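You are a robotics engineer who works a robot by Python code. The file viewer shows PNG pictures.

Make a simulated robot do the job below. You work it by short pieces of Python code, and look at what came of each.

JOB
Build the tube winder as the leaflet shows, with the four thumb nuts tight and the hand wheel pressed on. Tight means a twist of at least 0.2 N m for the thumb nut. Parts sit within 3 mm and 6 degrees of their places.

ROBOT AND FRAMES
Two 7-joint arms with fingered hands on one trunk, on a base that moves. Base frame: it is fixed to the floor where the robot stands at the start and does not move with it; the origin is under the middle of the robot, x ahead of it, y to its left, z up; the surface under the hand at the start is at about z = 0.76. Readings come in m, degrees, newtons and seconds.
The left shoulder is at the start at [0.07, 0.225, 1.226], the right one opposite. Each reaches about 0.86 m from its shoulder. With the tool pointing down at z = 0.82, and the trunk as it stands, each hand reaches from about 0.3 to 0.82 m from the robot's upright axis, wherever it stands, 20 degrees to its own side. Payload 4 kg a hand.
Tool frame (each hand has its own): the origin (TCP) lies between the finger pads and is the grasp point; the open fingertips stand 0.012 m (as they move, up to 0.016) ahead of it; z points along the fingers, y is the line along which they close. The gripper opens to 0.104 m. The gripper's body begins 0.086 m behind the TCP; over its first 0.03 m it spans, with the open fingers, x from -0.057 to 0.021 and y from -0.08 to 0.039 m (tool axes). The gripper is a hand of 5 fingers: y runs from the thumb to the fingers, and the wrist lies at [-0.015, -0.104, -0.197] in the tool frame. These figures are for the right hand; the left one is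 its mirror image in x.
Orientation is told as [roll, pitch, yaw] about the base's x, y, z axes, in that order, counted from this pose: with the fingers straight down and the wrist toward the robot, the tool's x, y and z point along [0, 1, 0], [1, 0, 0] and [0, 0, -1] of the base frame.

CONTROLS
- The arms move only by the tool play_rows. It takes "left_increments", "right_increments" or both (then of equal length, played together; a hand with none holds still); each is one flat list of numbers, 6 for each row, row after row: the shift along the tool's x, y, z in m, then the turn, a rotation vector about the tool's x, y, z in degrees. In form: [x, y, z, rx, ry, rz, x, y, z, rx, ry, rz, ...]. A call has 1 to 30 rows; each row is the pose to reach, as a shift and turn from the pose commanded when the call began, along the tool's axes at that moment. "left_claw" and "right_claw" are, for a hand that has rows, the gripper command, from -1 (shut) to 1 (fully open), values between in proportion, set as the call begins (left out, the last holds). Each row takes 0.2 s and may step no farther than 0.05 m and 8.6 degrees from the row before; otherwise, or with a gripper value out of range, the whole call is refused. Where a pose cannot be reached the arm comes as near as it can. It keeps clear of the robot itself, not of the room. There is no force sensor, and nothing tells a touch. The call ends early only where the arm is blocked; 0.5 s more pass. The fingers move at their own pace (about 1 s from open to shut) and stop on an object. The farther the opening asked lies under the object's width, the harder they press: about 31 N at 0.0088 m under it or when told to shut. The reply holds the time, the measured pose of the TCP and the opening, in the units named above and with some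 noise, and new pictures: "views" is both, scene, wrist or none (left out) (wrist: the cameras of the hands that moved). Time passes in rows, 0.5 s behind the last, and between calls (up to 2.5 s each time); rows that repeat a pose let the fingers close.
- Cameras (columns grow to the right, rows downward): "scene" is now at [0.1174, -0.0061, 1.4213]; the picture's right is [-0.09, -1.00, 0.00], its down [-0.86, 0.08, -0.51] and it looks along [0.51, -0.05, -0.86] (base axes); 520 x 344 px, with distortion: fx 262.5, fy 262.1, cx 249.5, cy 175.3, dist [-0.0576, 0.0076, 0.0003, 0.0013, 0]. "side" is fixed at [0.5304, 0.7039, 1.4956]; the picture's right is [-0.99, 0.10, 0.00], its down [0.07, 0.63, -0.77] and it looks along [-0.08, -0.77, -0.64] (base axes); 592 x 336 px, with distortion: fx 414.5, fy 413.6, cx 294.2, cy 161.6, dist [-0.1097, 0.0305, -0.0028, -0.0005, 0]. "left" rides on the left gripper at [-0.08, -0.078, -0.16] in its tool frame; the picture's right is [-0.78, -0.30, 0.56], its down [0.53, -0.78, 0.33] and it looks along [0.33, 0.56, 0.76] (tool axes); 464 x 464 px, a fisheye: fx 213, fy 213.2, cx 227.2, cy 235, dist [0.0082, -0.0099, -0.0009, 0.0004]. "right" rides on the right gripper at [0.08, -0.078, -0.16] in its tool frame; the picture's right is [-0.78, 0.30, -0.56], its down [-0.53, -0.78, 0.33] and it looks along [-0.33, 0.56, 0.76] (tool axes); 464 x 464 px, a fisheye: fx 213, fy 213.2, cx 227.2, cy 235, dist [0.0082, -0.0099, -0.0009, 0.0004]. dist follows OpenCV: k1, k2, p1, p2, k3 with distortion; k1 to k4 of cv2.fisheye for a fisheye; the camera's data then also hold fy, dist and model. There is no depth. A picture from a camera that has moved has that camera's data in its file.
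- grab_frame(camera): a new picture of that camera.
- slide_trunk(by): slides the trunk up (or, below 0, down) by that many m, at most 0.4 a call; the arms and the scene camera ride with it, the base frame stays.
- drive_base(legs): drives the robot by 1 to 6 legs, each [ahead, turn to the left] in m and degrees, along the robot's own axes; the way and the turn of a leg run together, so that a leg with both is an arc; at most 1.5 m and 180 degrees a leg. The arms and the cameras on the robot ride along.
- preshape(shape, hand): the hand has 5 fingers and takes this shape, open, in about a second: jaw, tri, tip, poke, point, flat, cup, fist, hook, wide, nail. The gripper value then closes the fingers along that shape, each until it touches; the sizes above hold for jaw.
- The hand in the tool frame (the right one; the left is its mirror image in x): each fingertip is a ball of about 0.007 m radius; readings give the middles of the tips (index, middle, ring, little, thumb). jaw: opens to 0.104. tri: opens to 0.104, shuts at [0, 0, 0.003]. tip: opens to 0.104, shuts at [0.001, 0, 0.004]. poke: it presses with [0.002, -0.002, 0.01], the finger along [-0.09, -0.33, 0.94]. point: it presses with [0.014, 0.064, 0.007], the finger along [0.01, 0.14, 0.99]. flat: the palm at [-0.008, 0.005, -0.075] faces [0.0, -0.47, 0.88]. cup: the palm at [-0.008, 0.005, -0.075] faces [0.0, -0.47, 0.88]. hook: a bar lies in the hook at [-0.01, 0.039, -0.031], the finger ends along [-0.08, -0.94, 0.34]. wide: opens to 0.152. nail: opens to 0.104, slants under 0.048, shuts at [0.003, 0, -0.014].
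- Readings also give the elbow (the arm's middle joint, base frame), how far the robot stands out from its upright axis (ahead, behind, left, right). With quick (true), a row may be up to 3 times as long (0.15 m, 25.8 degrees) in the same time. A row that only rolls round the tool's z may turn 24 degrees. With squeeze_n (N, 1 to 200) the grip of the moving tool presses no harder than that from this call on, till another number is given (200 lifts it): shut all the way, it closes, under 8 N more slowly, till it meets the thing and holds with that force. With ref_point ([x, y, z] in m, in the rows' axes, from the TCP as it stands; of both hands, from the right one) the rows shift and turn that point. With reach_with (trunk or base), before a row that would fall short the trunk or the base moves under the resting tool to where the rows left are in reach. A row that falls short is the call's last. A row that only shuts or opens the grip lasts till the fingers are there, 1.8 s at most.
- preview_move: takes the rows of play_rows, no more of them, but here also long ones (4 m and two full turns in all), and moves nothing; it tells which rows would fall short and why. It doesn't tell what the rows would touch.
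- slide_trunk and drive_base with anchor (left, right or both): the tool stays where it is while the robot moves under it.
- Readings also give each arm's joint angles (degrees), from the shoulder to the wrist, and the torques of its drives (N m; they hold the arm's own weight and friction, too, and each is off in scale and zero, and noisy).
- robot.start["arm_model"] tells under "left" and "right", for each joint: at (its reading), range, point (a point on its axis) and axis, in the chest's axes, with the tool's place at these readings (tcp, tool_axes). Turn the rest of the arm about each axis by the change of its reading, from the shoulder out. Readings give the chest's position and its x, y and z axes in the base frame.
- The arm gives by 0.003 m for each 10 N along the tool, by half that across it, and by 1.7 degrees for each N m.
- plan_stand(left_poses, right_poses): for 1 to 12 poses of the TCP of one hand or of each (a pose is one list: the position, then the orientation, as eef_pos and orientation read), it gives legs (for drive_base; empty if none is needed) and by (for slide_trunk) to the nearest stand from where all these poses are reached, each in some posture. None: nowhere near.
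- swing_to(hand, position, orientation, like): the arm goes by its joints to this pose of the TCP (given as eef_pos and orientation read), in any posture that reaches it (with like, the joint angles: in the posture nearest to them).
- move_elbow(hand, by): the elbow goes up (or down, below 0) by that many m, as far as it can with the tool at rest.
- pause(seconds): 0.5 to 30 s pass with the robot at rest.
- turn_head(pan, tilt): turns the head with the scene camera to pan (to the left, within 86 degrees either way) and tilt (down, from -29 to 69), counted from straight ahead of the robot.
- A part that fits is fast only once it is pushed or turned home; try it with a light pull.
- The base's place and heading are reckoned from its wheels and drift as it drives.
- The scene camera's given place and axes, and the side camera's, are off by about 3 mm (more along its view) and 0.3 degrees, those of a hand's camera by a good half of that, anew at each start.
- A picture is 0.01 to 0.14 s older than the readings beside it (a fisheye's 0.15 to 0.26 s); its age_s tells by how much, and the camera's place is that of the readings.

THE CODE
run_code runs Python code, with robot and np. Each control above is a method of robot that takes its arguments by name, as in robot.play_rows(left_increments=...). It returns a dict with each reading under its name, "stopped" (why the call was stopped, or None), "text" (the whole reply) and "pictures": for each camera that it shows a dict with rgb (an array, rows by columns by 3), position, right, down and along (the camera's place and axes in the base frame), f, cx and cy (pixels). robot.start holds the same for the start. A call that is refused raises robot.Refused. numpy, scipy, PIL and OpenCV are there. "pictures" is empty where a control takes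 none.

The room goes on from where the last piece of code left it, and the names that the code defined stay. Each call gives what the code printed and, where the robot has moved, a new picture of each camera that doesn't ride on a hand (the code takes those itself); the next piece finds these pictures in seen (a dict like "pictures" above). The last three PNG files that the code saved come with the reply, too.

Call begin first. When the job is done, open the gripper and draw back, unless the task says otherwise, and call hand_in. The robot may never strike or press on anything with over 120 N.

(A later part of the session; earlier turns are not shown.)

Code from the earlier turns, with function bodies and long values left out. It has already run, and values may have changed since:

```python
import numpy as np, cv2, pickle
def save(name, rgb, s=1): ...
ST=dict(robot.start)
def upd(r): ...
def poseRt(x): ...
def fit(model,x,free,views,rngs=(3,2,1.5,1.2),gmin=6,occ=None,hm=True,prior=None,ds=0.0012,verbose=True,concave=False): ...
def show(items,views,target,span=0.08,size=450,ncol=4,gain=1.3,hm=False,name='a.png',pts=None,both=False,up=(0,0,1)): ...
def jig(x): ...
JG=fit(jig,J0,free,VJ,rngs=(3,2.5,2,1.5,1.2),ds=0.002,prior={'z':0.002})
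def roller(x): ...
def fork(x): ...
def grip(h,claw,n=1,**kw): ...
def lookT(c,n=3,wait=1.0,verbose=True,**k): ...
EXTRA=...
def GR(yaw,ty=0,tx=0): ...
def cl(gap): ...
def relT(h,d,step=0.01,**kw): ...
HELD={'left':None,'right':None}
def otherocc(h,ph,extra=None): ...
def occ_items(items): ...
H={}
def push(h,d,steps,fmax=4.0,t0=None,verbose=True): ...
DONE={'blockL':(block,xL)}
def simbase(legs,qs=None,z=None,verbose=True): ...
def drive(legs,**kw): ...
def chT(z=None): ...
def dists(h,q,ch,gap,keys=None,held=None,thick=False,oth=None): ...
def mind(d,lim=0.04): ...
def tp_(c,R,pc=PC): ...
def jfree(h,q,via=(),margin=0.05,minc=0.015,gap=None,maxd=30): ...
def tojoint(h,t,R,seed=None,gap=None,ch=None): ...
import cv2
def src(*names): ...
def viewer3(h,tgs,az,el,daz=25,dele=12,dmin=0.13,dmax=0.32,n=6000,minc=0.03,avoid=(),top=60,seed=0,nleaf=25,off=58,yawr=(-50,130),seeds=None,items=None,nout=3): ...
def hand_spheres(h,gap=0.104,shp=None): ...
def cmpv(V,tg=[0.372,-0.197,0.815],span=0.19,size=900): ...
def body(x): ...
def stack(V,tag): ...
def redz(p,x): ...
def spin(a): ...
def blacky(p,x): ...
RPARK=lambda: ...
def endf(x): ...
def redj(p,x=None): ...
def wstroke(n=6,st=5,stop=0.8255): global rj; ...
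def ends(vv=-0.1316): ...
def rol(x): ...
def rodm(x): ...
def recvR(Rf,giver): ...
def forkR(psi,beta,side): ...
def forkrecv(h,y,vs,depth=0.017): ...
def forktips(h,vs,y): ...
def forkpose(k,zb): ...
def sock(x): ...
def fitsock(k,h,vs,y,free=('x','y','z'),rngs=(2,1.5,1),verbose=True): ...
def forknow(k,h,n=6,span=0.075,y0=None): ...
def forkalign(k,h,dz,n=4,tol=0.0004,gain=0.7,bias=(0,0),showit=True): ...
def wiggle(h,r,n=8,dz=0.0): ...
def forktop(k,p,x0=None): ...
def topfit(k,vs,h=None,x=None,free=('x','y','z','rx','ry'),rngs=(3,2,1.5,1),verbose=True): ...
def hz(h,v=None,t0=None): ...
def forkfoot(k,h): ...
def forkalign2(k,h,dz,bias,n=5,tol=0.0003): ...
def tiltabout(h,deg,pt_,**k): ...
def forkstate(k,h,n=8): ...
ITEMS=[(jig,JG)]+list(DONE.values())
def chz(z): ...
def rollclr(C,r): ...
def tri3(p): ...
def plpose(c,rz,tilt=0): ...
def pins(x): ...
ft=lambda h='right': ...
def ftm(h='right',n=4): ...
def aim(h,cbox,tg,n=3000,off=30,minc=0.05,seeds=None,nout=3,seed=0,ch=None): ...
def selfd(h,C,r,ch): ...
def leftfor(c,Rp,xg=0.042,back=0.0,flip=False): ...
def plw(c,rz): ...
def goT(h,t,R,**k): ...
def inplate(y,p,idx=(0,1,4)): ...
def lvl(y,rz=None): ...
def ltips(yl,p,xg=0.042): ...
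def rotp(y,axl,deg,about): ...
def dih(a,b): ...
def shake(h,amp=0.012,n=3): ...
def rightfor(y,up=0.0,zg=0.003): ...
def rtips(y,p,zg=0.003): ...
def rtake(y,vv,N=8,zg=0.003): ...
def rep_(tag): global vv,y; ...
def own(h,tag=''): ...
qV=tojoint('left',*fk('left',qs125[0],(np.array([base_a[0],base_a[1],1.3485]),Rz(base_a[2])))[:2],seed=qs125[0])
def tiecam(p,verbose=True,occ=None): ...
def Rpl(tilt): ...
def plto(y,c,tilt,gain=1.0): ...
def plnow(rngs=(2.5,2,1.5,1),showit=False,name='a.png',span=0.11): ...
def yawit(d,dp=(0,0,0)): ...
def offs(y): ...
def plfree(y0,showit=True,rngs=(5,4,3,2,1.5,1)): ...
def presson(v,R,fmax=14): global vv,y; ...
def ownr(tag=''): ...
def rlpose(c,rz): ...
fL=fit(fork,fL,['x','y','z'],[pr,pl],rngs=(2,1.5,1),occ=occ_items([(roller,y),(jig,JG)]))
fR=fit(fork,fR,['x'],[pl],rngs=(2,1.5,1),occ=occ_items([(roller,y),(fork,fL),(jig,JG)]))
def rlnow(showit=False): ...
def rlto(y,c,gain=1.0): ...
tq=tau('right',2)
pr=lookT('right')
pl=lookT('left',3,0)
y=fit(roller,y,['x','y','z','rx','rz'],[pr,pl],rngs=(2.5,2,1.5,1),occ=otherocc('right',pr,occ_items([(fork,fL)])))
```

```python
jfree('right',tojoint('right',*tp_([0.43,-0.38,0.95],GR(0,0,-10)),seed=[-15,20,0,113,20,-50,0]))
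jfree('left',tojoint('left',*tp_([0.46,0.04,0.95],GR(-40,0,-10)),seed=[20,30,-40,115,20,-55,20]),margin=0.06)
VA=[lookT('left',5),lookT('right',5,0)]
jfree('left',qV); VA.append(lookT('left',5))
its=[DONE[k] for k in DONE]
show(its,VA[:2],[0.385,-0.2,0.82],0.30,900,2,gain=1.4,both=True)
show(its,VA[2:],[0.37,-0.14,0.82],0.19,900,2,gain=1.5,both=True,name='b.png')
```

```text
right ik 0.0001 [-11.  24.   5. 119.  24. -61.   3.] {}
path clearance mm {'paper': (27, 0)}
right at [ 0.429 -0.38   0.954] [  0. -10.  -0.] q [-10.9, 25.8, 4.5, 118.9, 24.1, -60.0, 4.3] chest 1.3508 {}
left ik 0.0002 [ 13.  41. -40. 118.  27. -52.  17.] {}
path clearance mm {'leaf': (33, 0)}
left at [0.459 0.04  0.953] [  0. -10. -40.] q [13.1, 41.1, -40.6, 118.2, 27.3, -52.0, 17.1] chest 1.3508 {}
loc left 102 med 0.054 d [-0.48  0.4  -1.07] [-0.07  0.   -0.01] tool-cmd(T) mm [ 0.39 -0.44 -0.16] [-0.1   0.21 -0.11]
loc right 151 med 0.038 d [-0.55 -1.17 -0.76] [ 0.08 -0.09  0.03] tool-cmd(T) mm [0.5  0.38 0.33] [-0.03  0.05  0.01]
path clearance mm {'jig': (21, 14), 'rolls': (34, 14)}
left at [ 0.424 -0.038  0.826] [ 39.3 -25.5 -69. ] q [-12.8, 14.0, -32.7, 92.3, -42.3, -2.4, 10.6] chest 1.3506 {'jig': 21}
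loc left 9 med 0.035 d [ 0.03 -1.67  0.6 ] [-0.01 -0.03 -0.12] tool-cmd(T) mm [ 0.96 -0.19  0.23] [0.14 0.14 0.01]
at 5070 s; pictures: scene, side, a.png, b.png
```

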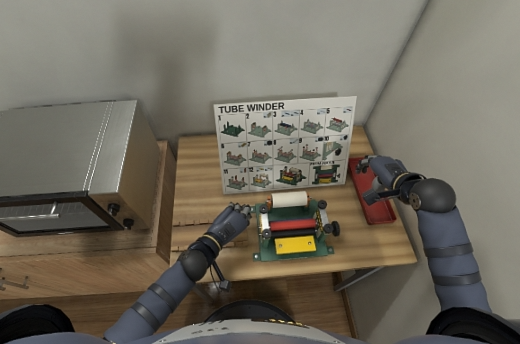

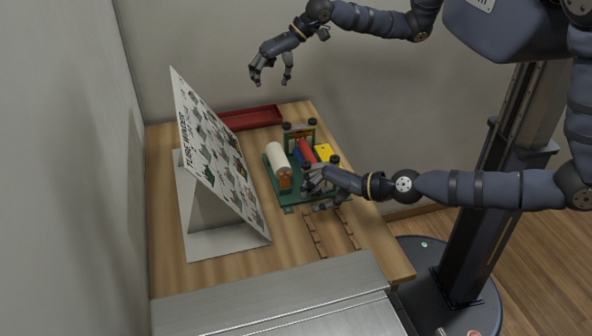

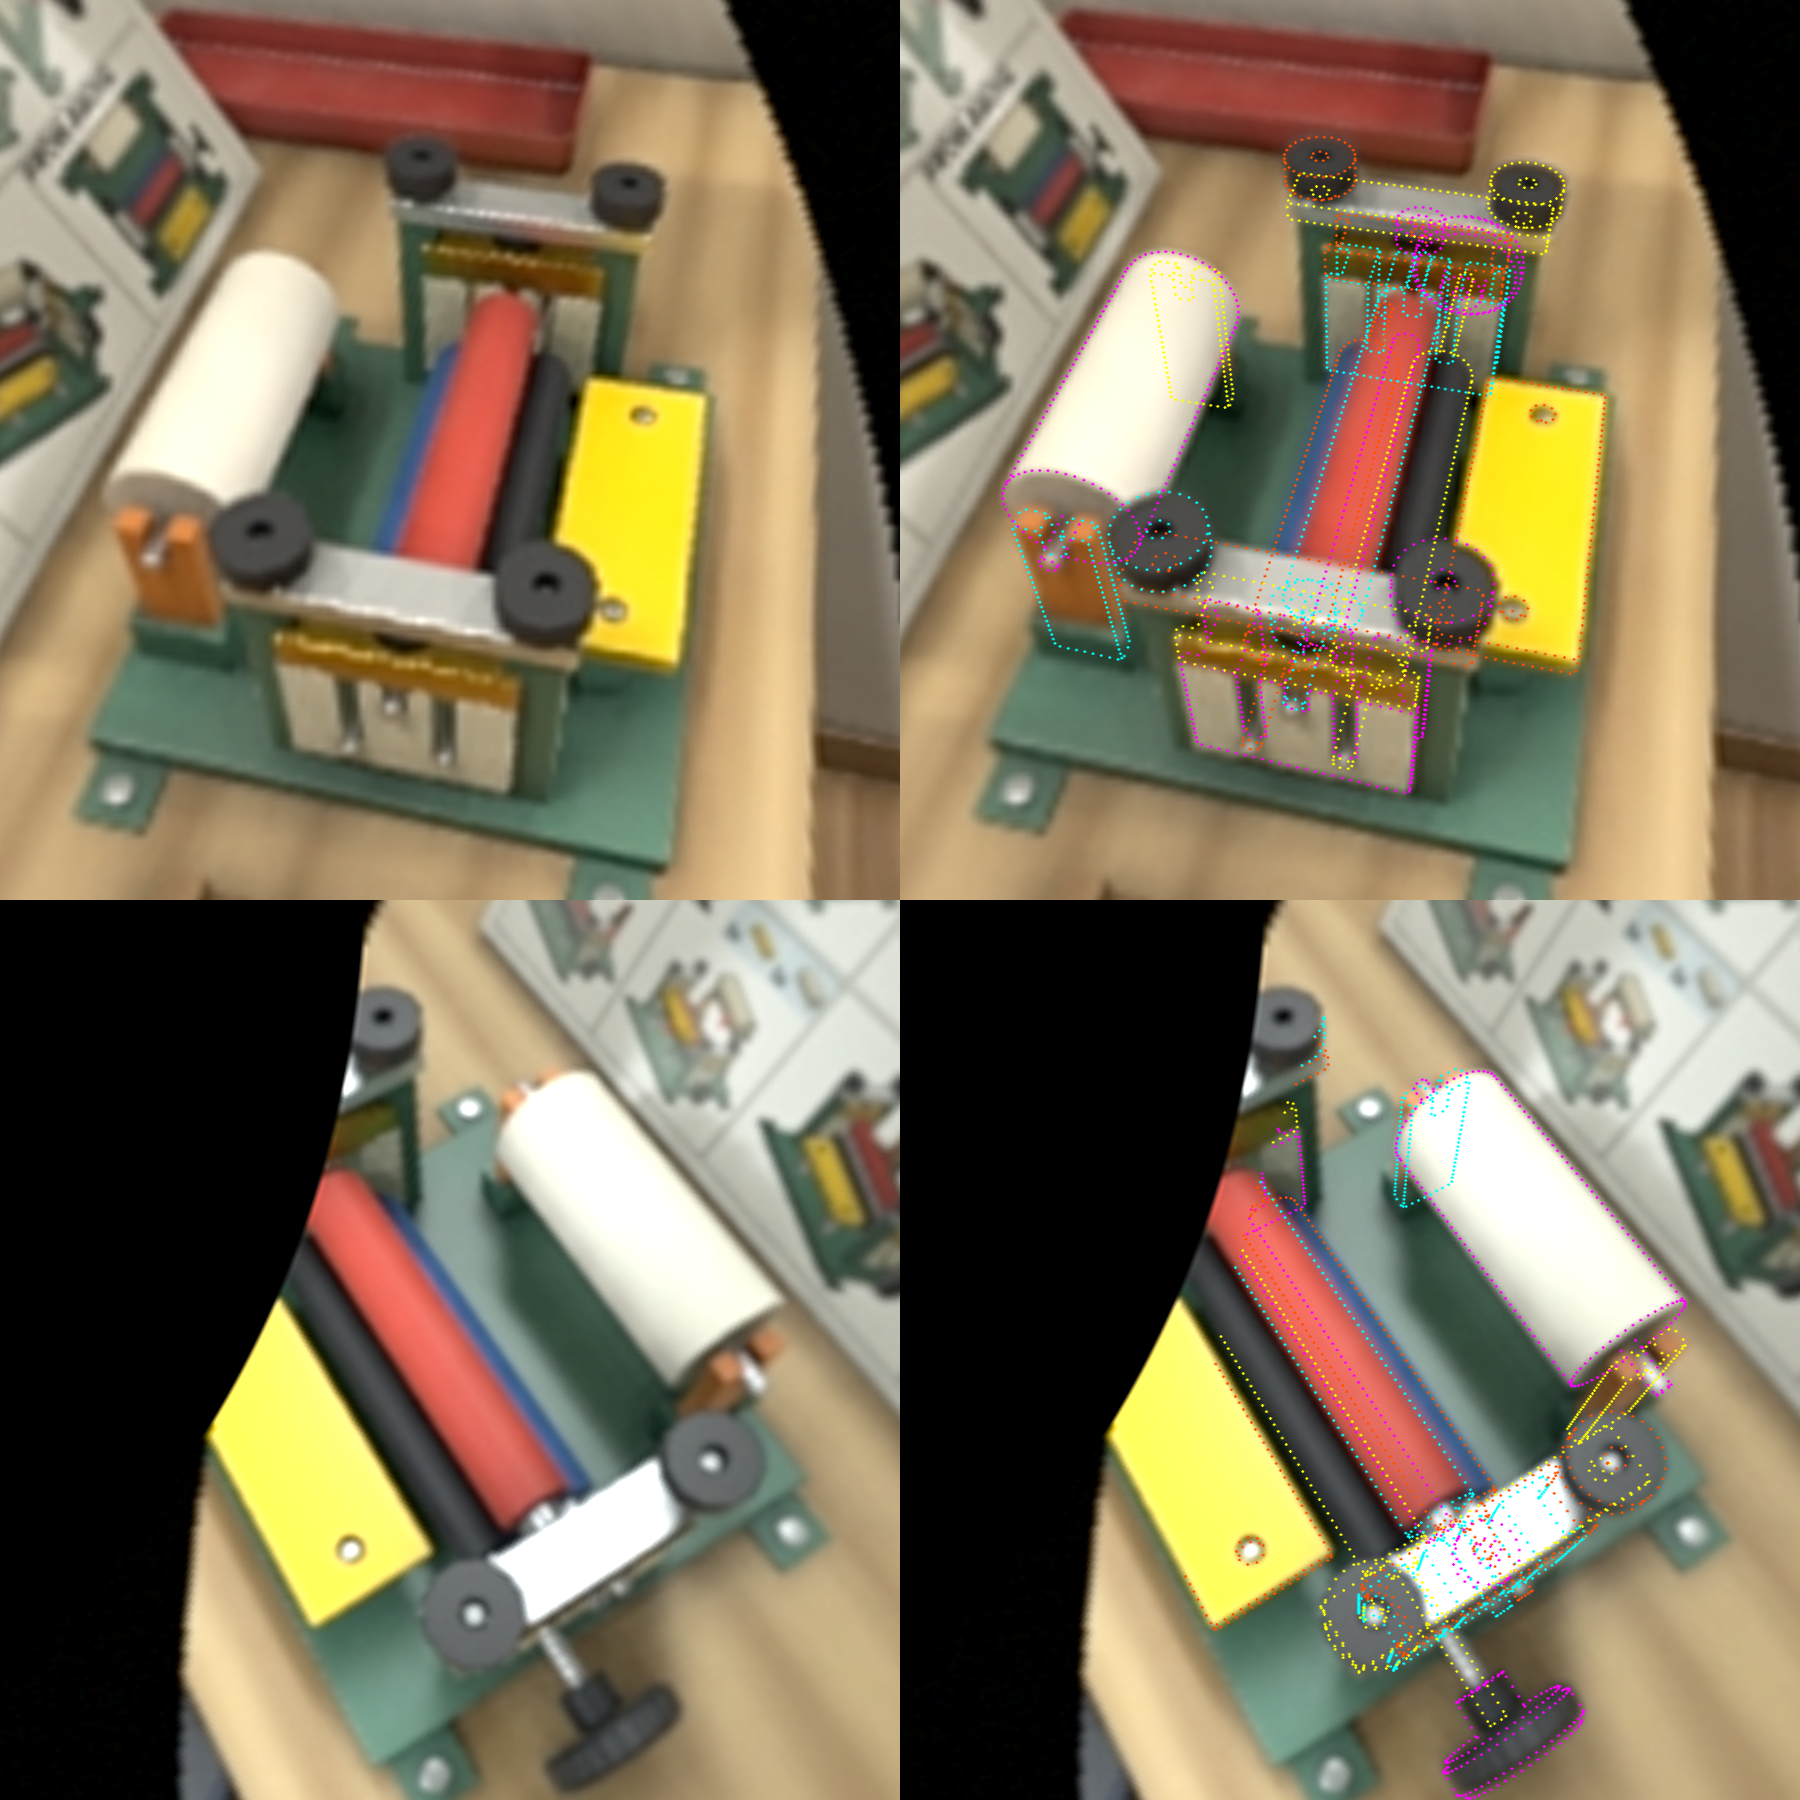

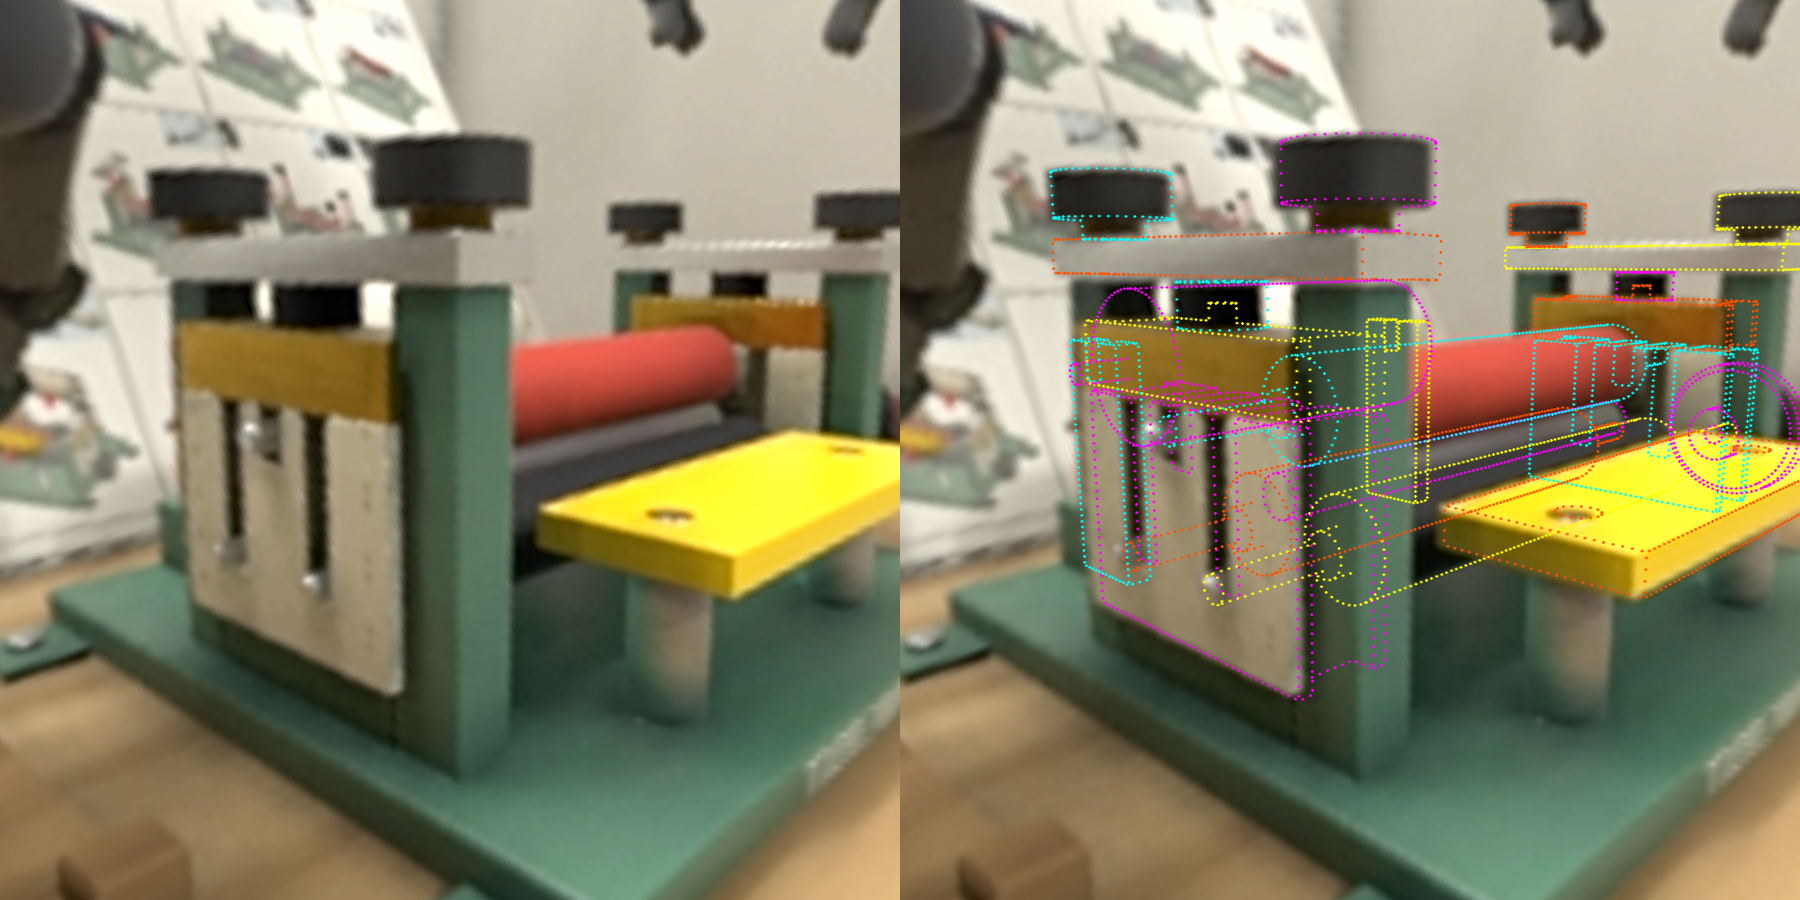

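```python
jfree('left',tojoint('left',*tp_([0.45,0.08,0.96],GR(-20,0,-10)),seed=[-10,20,-10,120,10,-60,0]),margin=0.06)
tg=[[0.36,-0.125,0.825],[0.36,-0.269,0.825]]
qsA=viewer3('right',tg,180,35,daz=5,dele=8,dmin=0.14,dmax=0.22,nleaf=40,off=52,n=20000,minc=0.03,seeds=[[-17,25,7,124,24,-60,4],[10,30,-35,105,0,-50,20]],nout=2)
qsB=viewer3('right',[[0.365,-0.30,0.815],[0.365,-0.34,0.815]],185,55,daz=15,dele=15,dmin=0.13,dmax=0.2,nleaf=40,off=45,n=8000,minc=0.03,seeds=[[-17,25,7,124,24,-60,4]],nout=2)
```

```text
left ik 0.0001 [ -8.  14. -12. 126.   9. -67.   5.] {}
path clearance mm {'jig': (21, 0), 'rolls': (35, 0)}
left at [0.449 0.08  0.963] [  0. -10. -20.] q [-8.0, 14.3, -12.8, 125.9, 8.6, -67.3, 5.5] chest 1.3512 {}
266 candidates
viewer d 0.144 az 178 el 43 at [ 0.447 -0.243  0.92 ] [-57. -13.  51.] [-19.  14. -19. 111. -29. -18. -22.] {'jig': 25}
viewer d 0.152 az 176 el 32 at [ 0.426 -0.222  0.914] [ -3. -66.  16.] [-18.  21. -22.  89.  18.  39.  -7.] {'jig': 28, 'black': 34, 'paper': 27}
258 candidates
viewer d 0.131 az 195 el 54 at [ 0.479 -0.356  0.859] [-39.  -9.  57.] [ -5.  38. -20.  95.  50. -20. -66.] {'jig': 31}
viewer d 0.131 az 183 el 46 at [ 0.445 -0.401  0.844] [-42.  -2.  40.] [-12.  32. -14.  99.   5. -27. -26.] {'jig': 34}
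at 5073 s; pictures: scene, side
```

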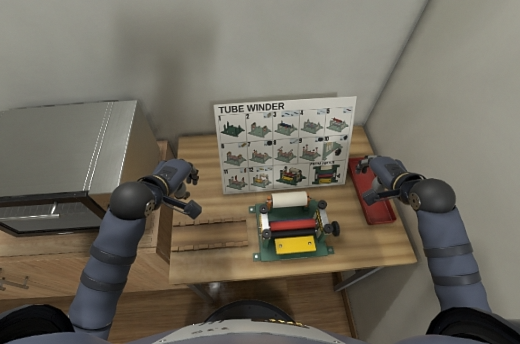

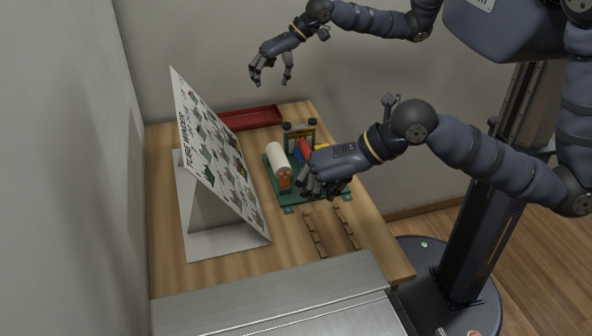

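```python
jfree('right',qsB[1],margin=0.06); pB=lookT('right',8)
jfree('right',qsA[1],margin=0.06); pA=lookT('right',8)
def refit(k,free,views,model=None,**kw):
    m,x=DONE[k]; oc=occ_items([DONE[j] for j in DONE if j!=k]+[(jig,JG)])
    y=fit(model or m,x,free,views,rngs=(3,2,1.5,1),occ=oc,verbose=False,**kw); print(k,'moved mm',np.round((poseRt(y)[1]-poseRt(x)[1])*1000,1),'now',np.round(poseRt(y)[1]*1000,1)); return y
NEW={}
for k in ('blockL','blockR','padL','padR'): NEW[k]=refit(k,['y'],[pA])
for k in ('red','black','rod'): NEW[k]=refit(k,['y','z'],[pA])
NEW['plate']=refit('plate',['x','y','z','rx','ry','rz'],[pA,VA[0],VA[1]])
NEW['wheel']=refit('wheel',['x','y','z'],[pB,VA[1]]); NEW['blockR2']=refit('blockR',['y'],[pB]); refit('barR',['y'],[pB]); refit('nutRF',['x','y','z'],[pB,pA])
show([(roller,NEW['red']),(roller,NEW['black']),(roller,NEW['rod'])],[pA],[0.37,-0.197,0.815],0.21,950,2,gain=1.6,both=True)
show([DONE['wheel'],DONE['black']],[pB],[0.365,-0.305,0.805],0.10,800,2,gain=1.9,both=True,name='b.png')
```

```text
path clearance mm {'jig': (34, 6)}
right at [ 0.445 -0.401  0.844] [-41.7  -2.3  40.2] q [-11.6, 33.0, -14.6, 99.3, 4.0, -26.4, -24.8] chest 1.3509 {}
loc right 95 med 0.059 d [-0.12 -0.49  0.12] [-0.01  0.07  0.01] tool-cmd(T) mm [0.39 0.17 0.58] [-0.02 -0.11 -0.03]
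path clearance mm {'jig': (28, 13), 'black': (33, 13), 'paper': (27, 13)}
right at [ 0.426 -0.222  0.913] [ -2.8 -66.1  16.3] q [-17.7, 20.8, -22.5, 88.8, 18.3, 38.8, -6.7] chest 1.3509 {'jig': 28, 'paper': 27}
loc right 80 med 0.066 d [0.5  0.13 1.48] [-0.09 -0.04  0.02] tool-cmd(T) mm [0.53 0.28 0.35] [-0.32  0.04  0.14]
blockL moved mm [0.  0.8 0. ] now [ 377.5 -112.3  785.4]
blockR moved mm [0.  0.7 0. ] now [ 377.8 -280.   786. ]
padL moved mm [0.  0.6 0. ] now [ 377.9 -112.4  833.8]
padR moved mm [0.  0.1 0. ] now [ 378.1 -280.5  834. ]
red moved mm [ 0.   1.6 -0.9] now [ 378.  -196.1  827.5]
black moved mm [ 0.  -0.   0.3] now [ 364.  -197.3  801.5]
rod moved mm [ 0.   0.7 -1.4] now [ 378.  -195.3  809.6]
plate moved mm [ 0.3  0.4 -0.4] now [ 324.4 -196.4  804.1]
wheel moved mm [0.5 0.8 0.8] now [ 364.5 -332.6  802.3]
blockR moved mm [ 0.  -0.2  0. ] now [ 377.8 -281.   786. ]
barR moved mm [ 0.  -0.1  0. ] now [ 378.2 -280.1  856.8]
nutRF moved mm [-0.3  0.2  0. ] now [ 342.  -280.6  864. ]
at 5081 s; pictures: scene, side, a.png, b.png
```

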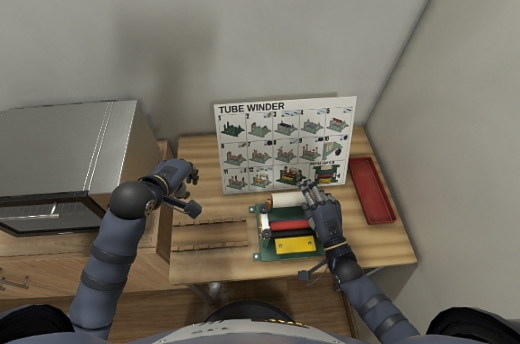

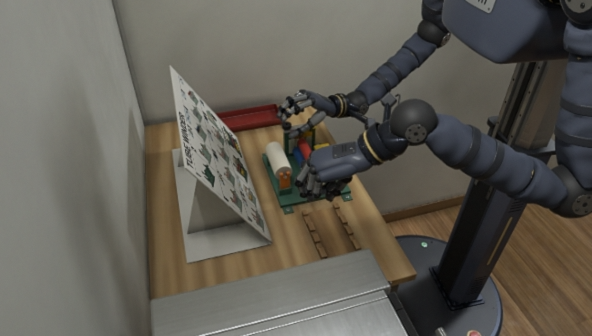

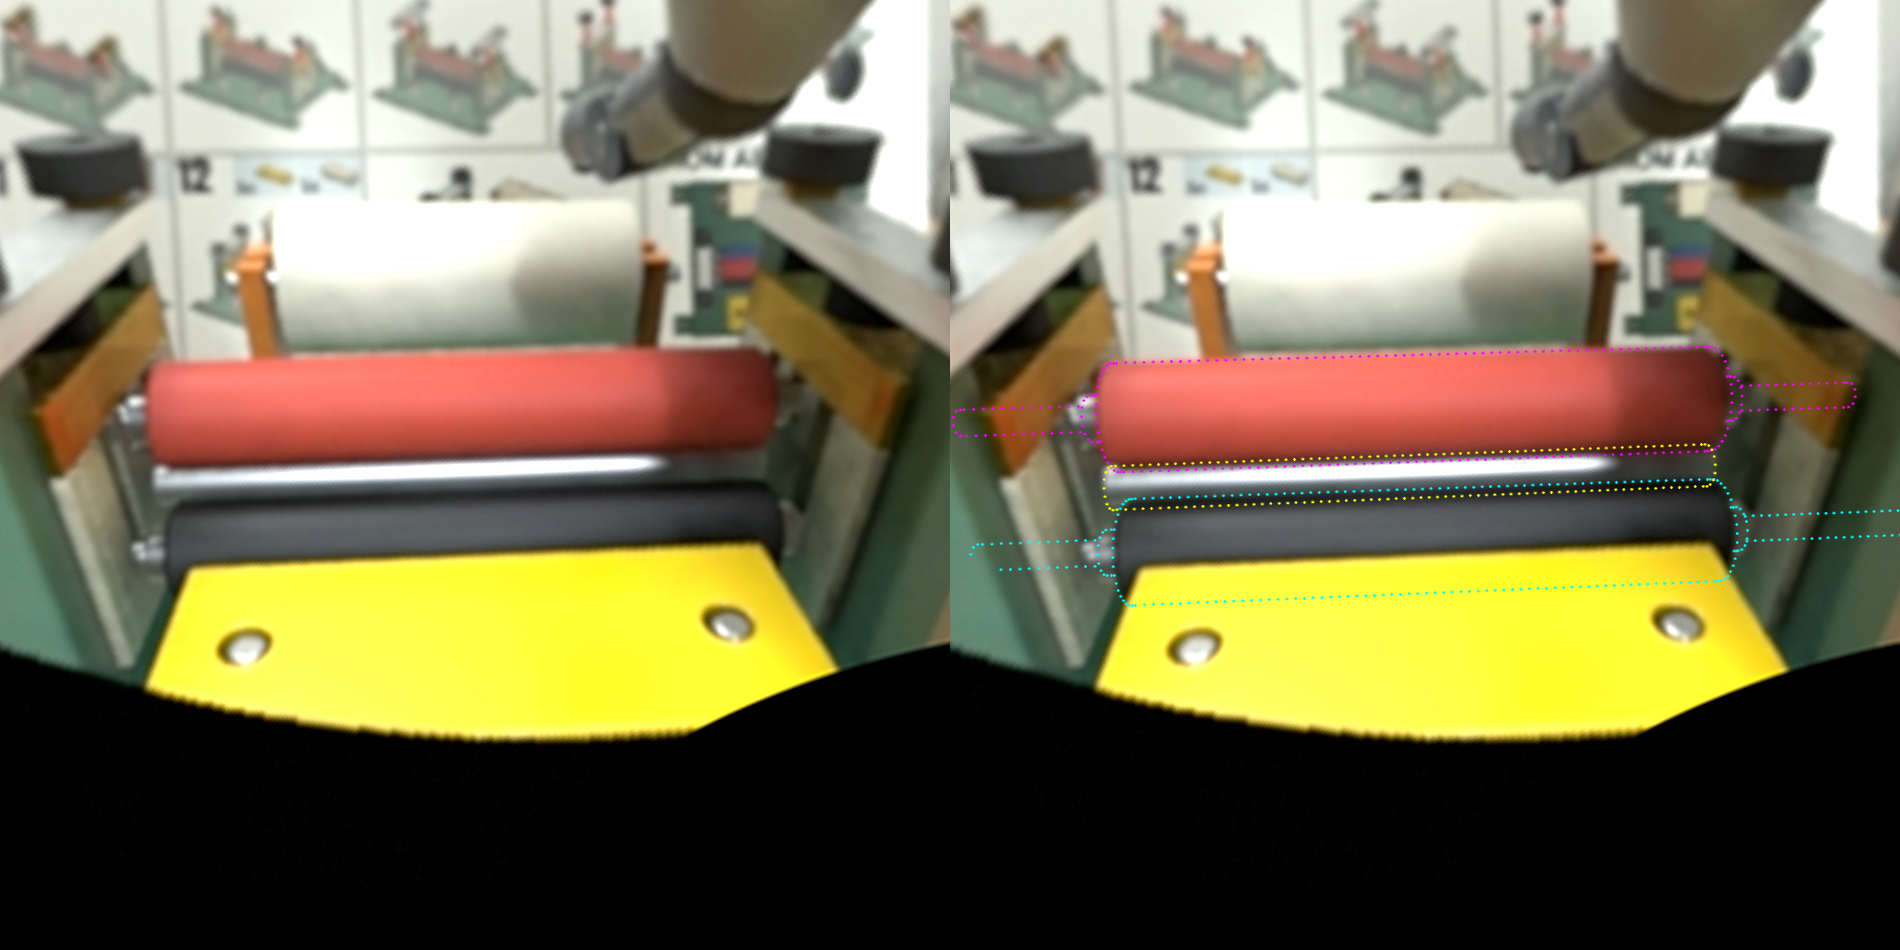

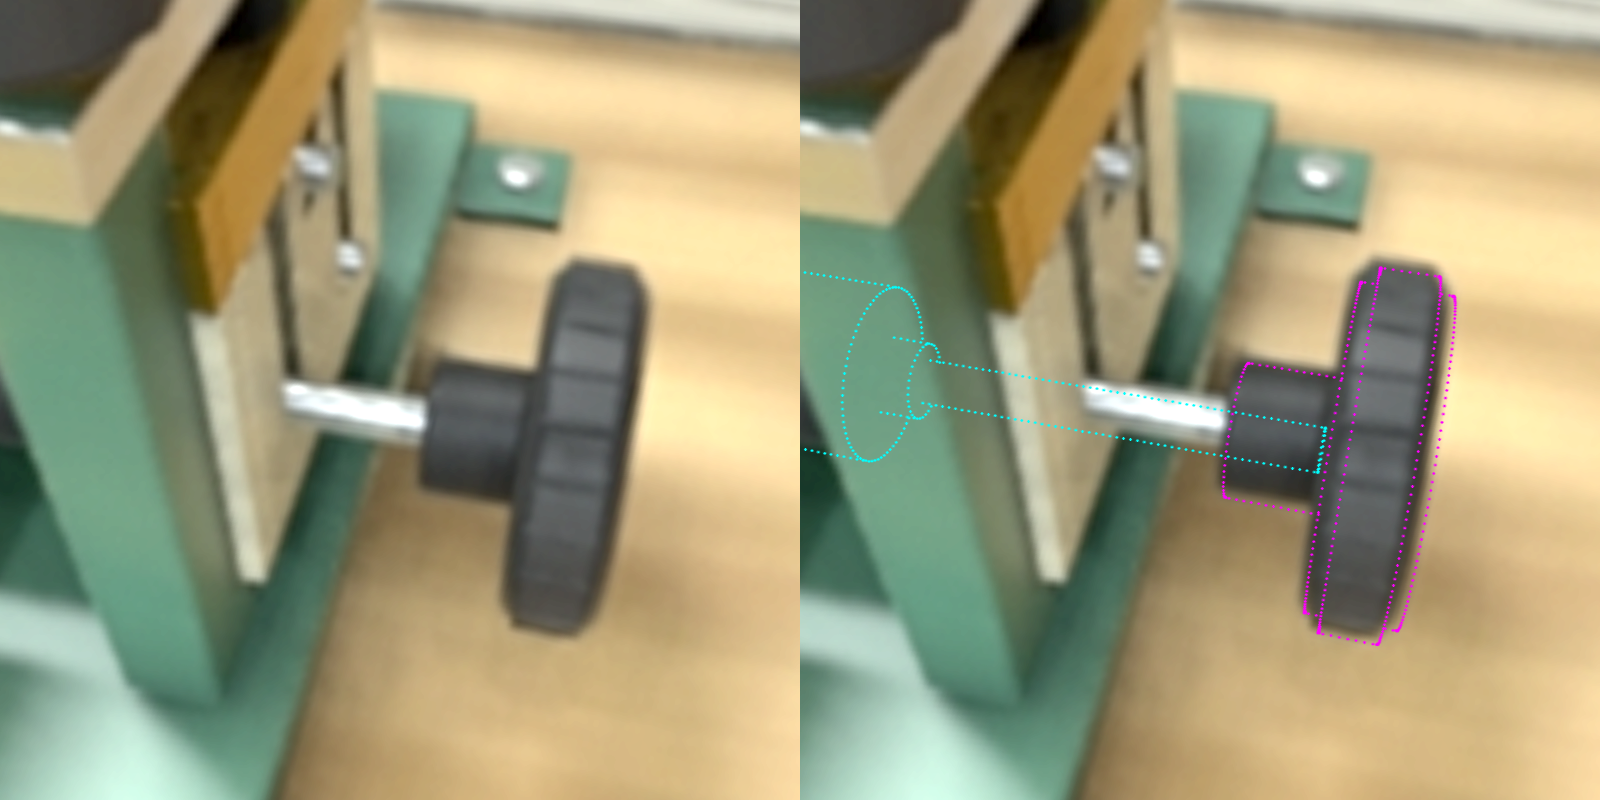

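```python
jfree('right',tojoint('right',*tp_([0.43,-0.33,0.98],GR(0,0,-10)),seed=[-15,20,0,113,20,-50,0]),margin=0.06)
for h in ('left','right'):
    print(h,mind(dists(h,np.array(ST[h+'_joint angles']),chT(),0.104),0.08)); grip(h,1,3,quiet=True,squeeze_n=200); print(ST[h+'_finger_gap'])
simbase([[-0.22,0]]); drive([[-0.22,0]])
upd(robot.pause(seconds=5))
r=upd(robot.turn_head(pan=-10,tilt=50)); im=r['pictures']['scene']['rgb']
save('a.png',cv2.resize(im,None,fx=3,fy=3,interpolation=cv2.INTER_CUBIC))
sd=robot.grab_frame(camera='side')['pictures']['side']['rgb']; save('b.png',cv2.resize(sd[80:270,160:420],None,fx=5,fy=5,interpolation=cv2.INTER_CUBIC))
```

```text
right ik 0.0 [ -8.  19.   1. 126.  16. -70.   6.] {}
path clearance mm {'jig': (28, 0), 'black': (34, 0), 'paper': (27, 0)}
right at [ 0.429 -0.33   0.983] [ -0. -10.   0.] q [-8.2, 19.6, 0.5, 126.0, 16.1, -69.1, 7.2] chest 1.3509 {}
left {}
0.0971
right {}
0.0952
end [-0.231 -0.018 -5.046] {}
stopped: None base [-0.2325 -0.0173 -5.2457] []
at 5109 s; pictures: scene, side, a.png, b.png
```

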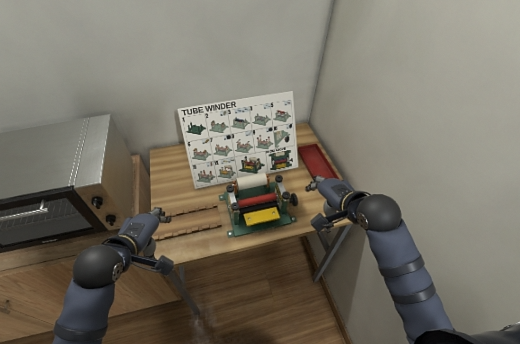

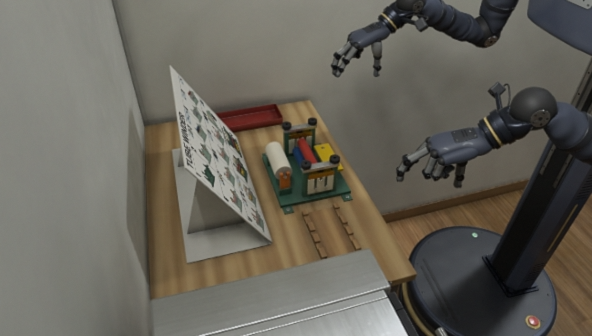

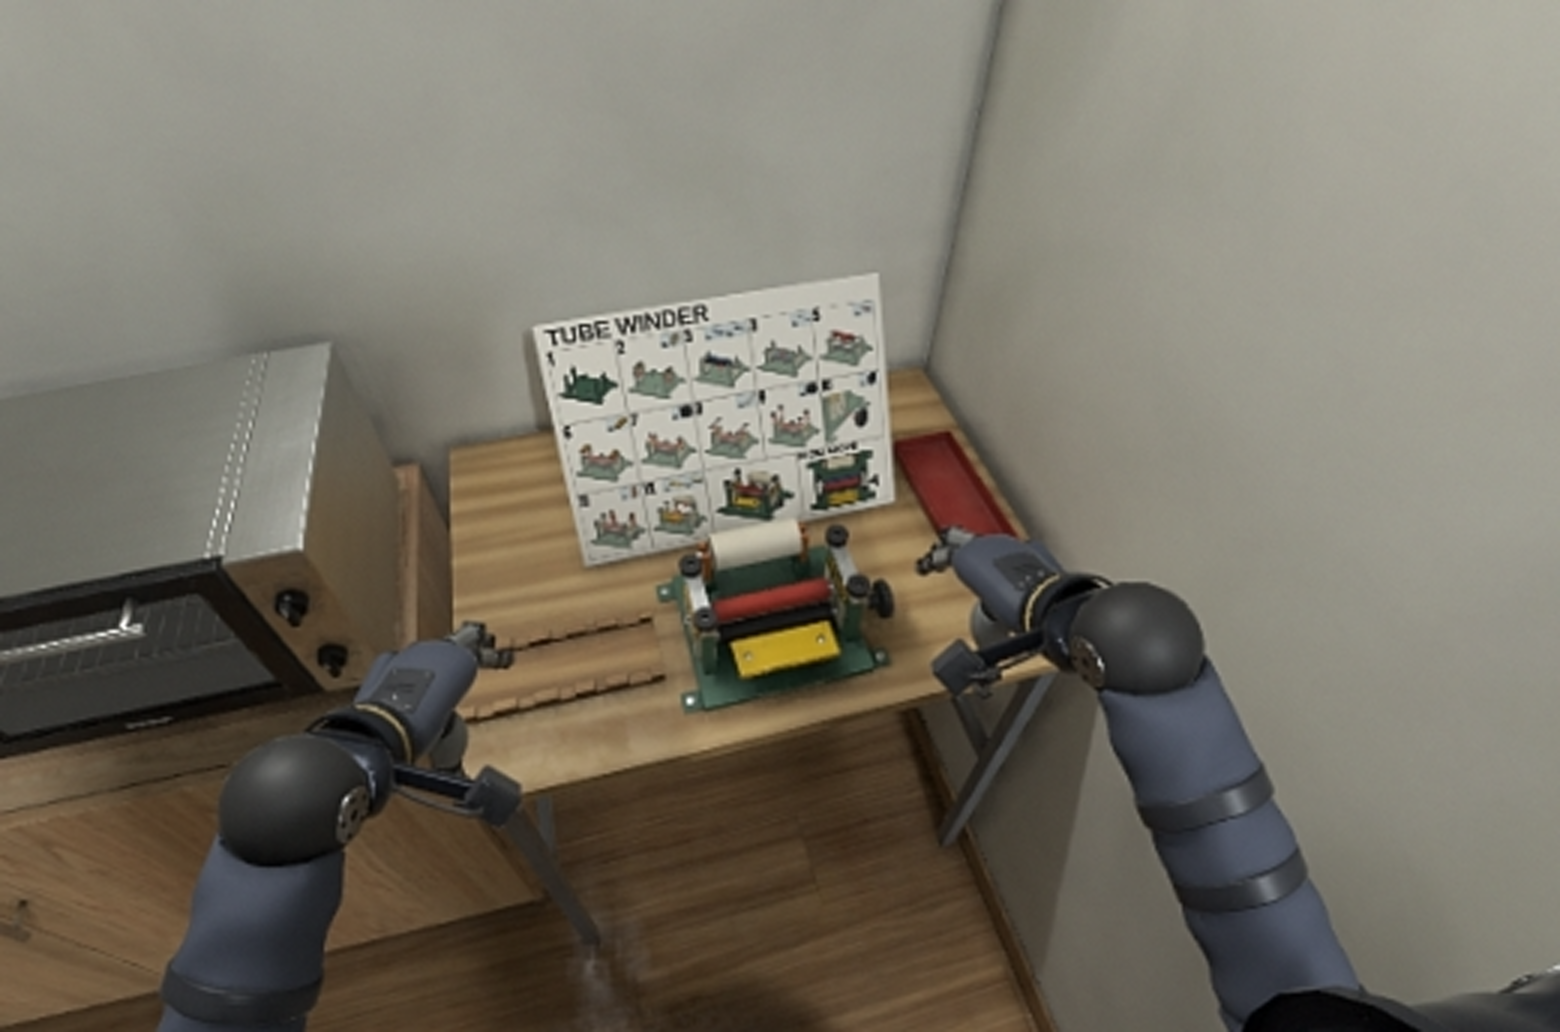

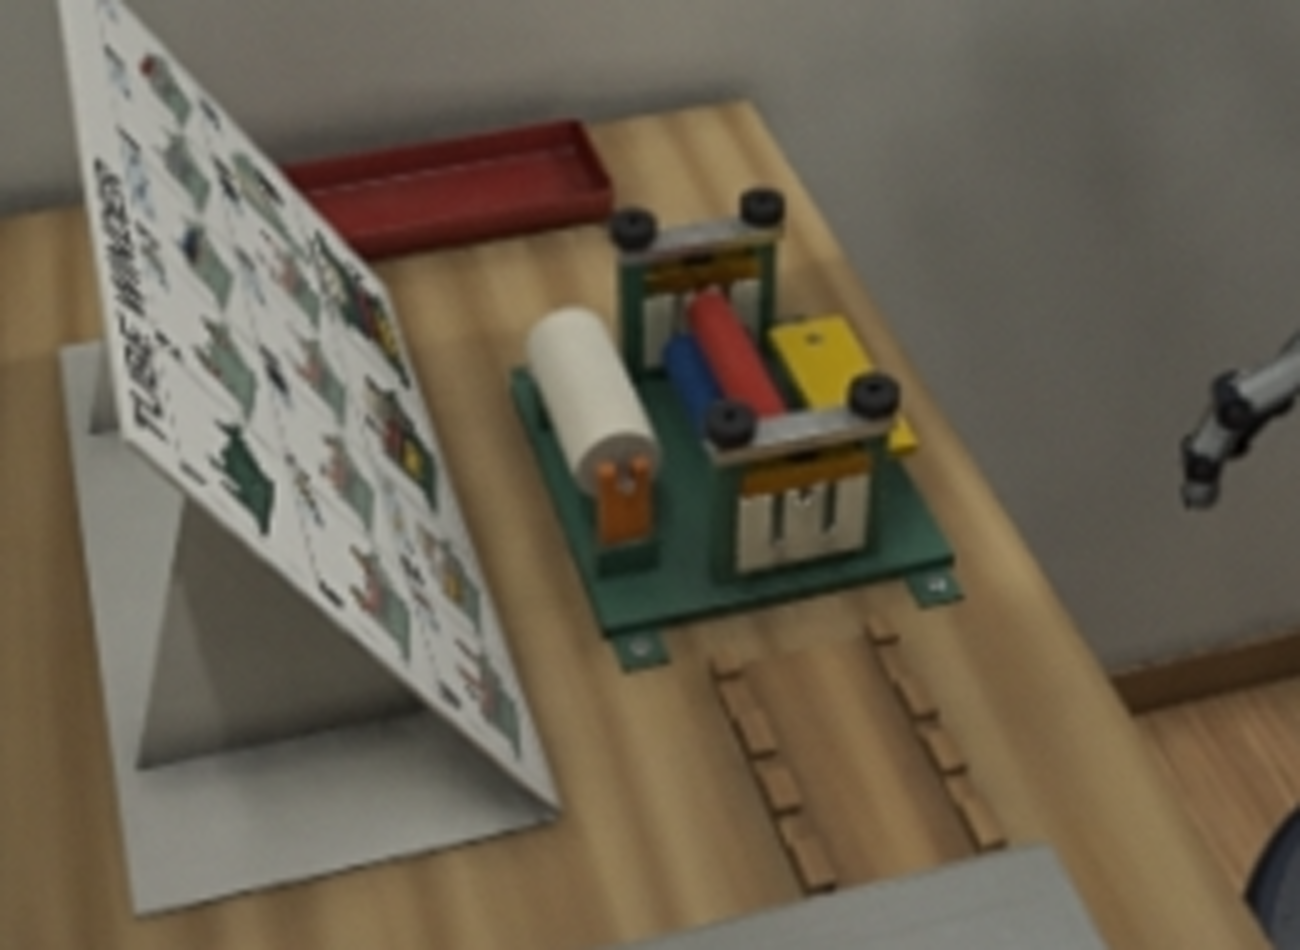

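Request:
hand_in()

```text
Handed in.
```

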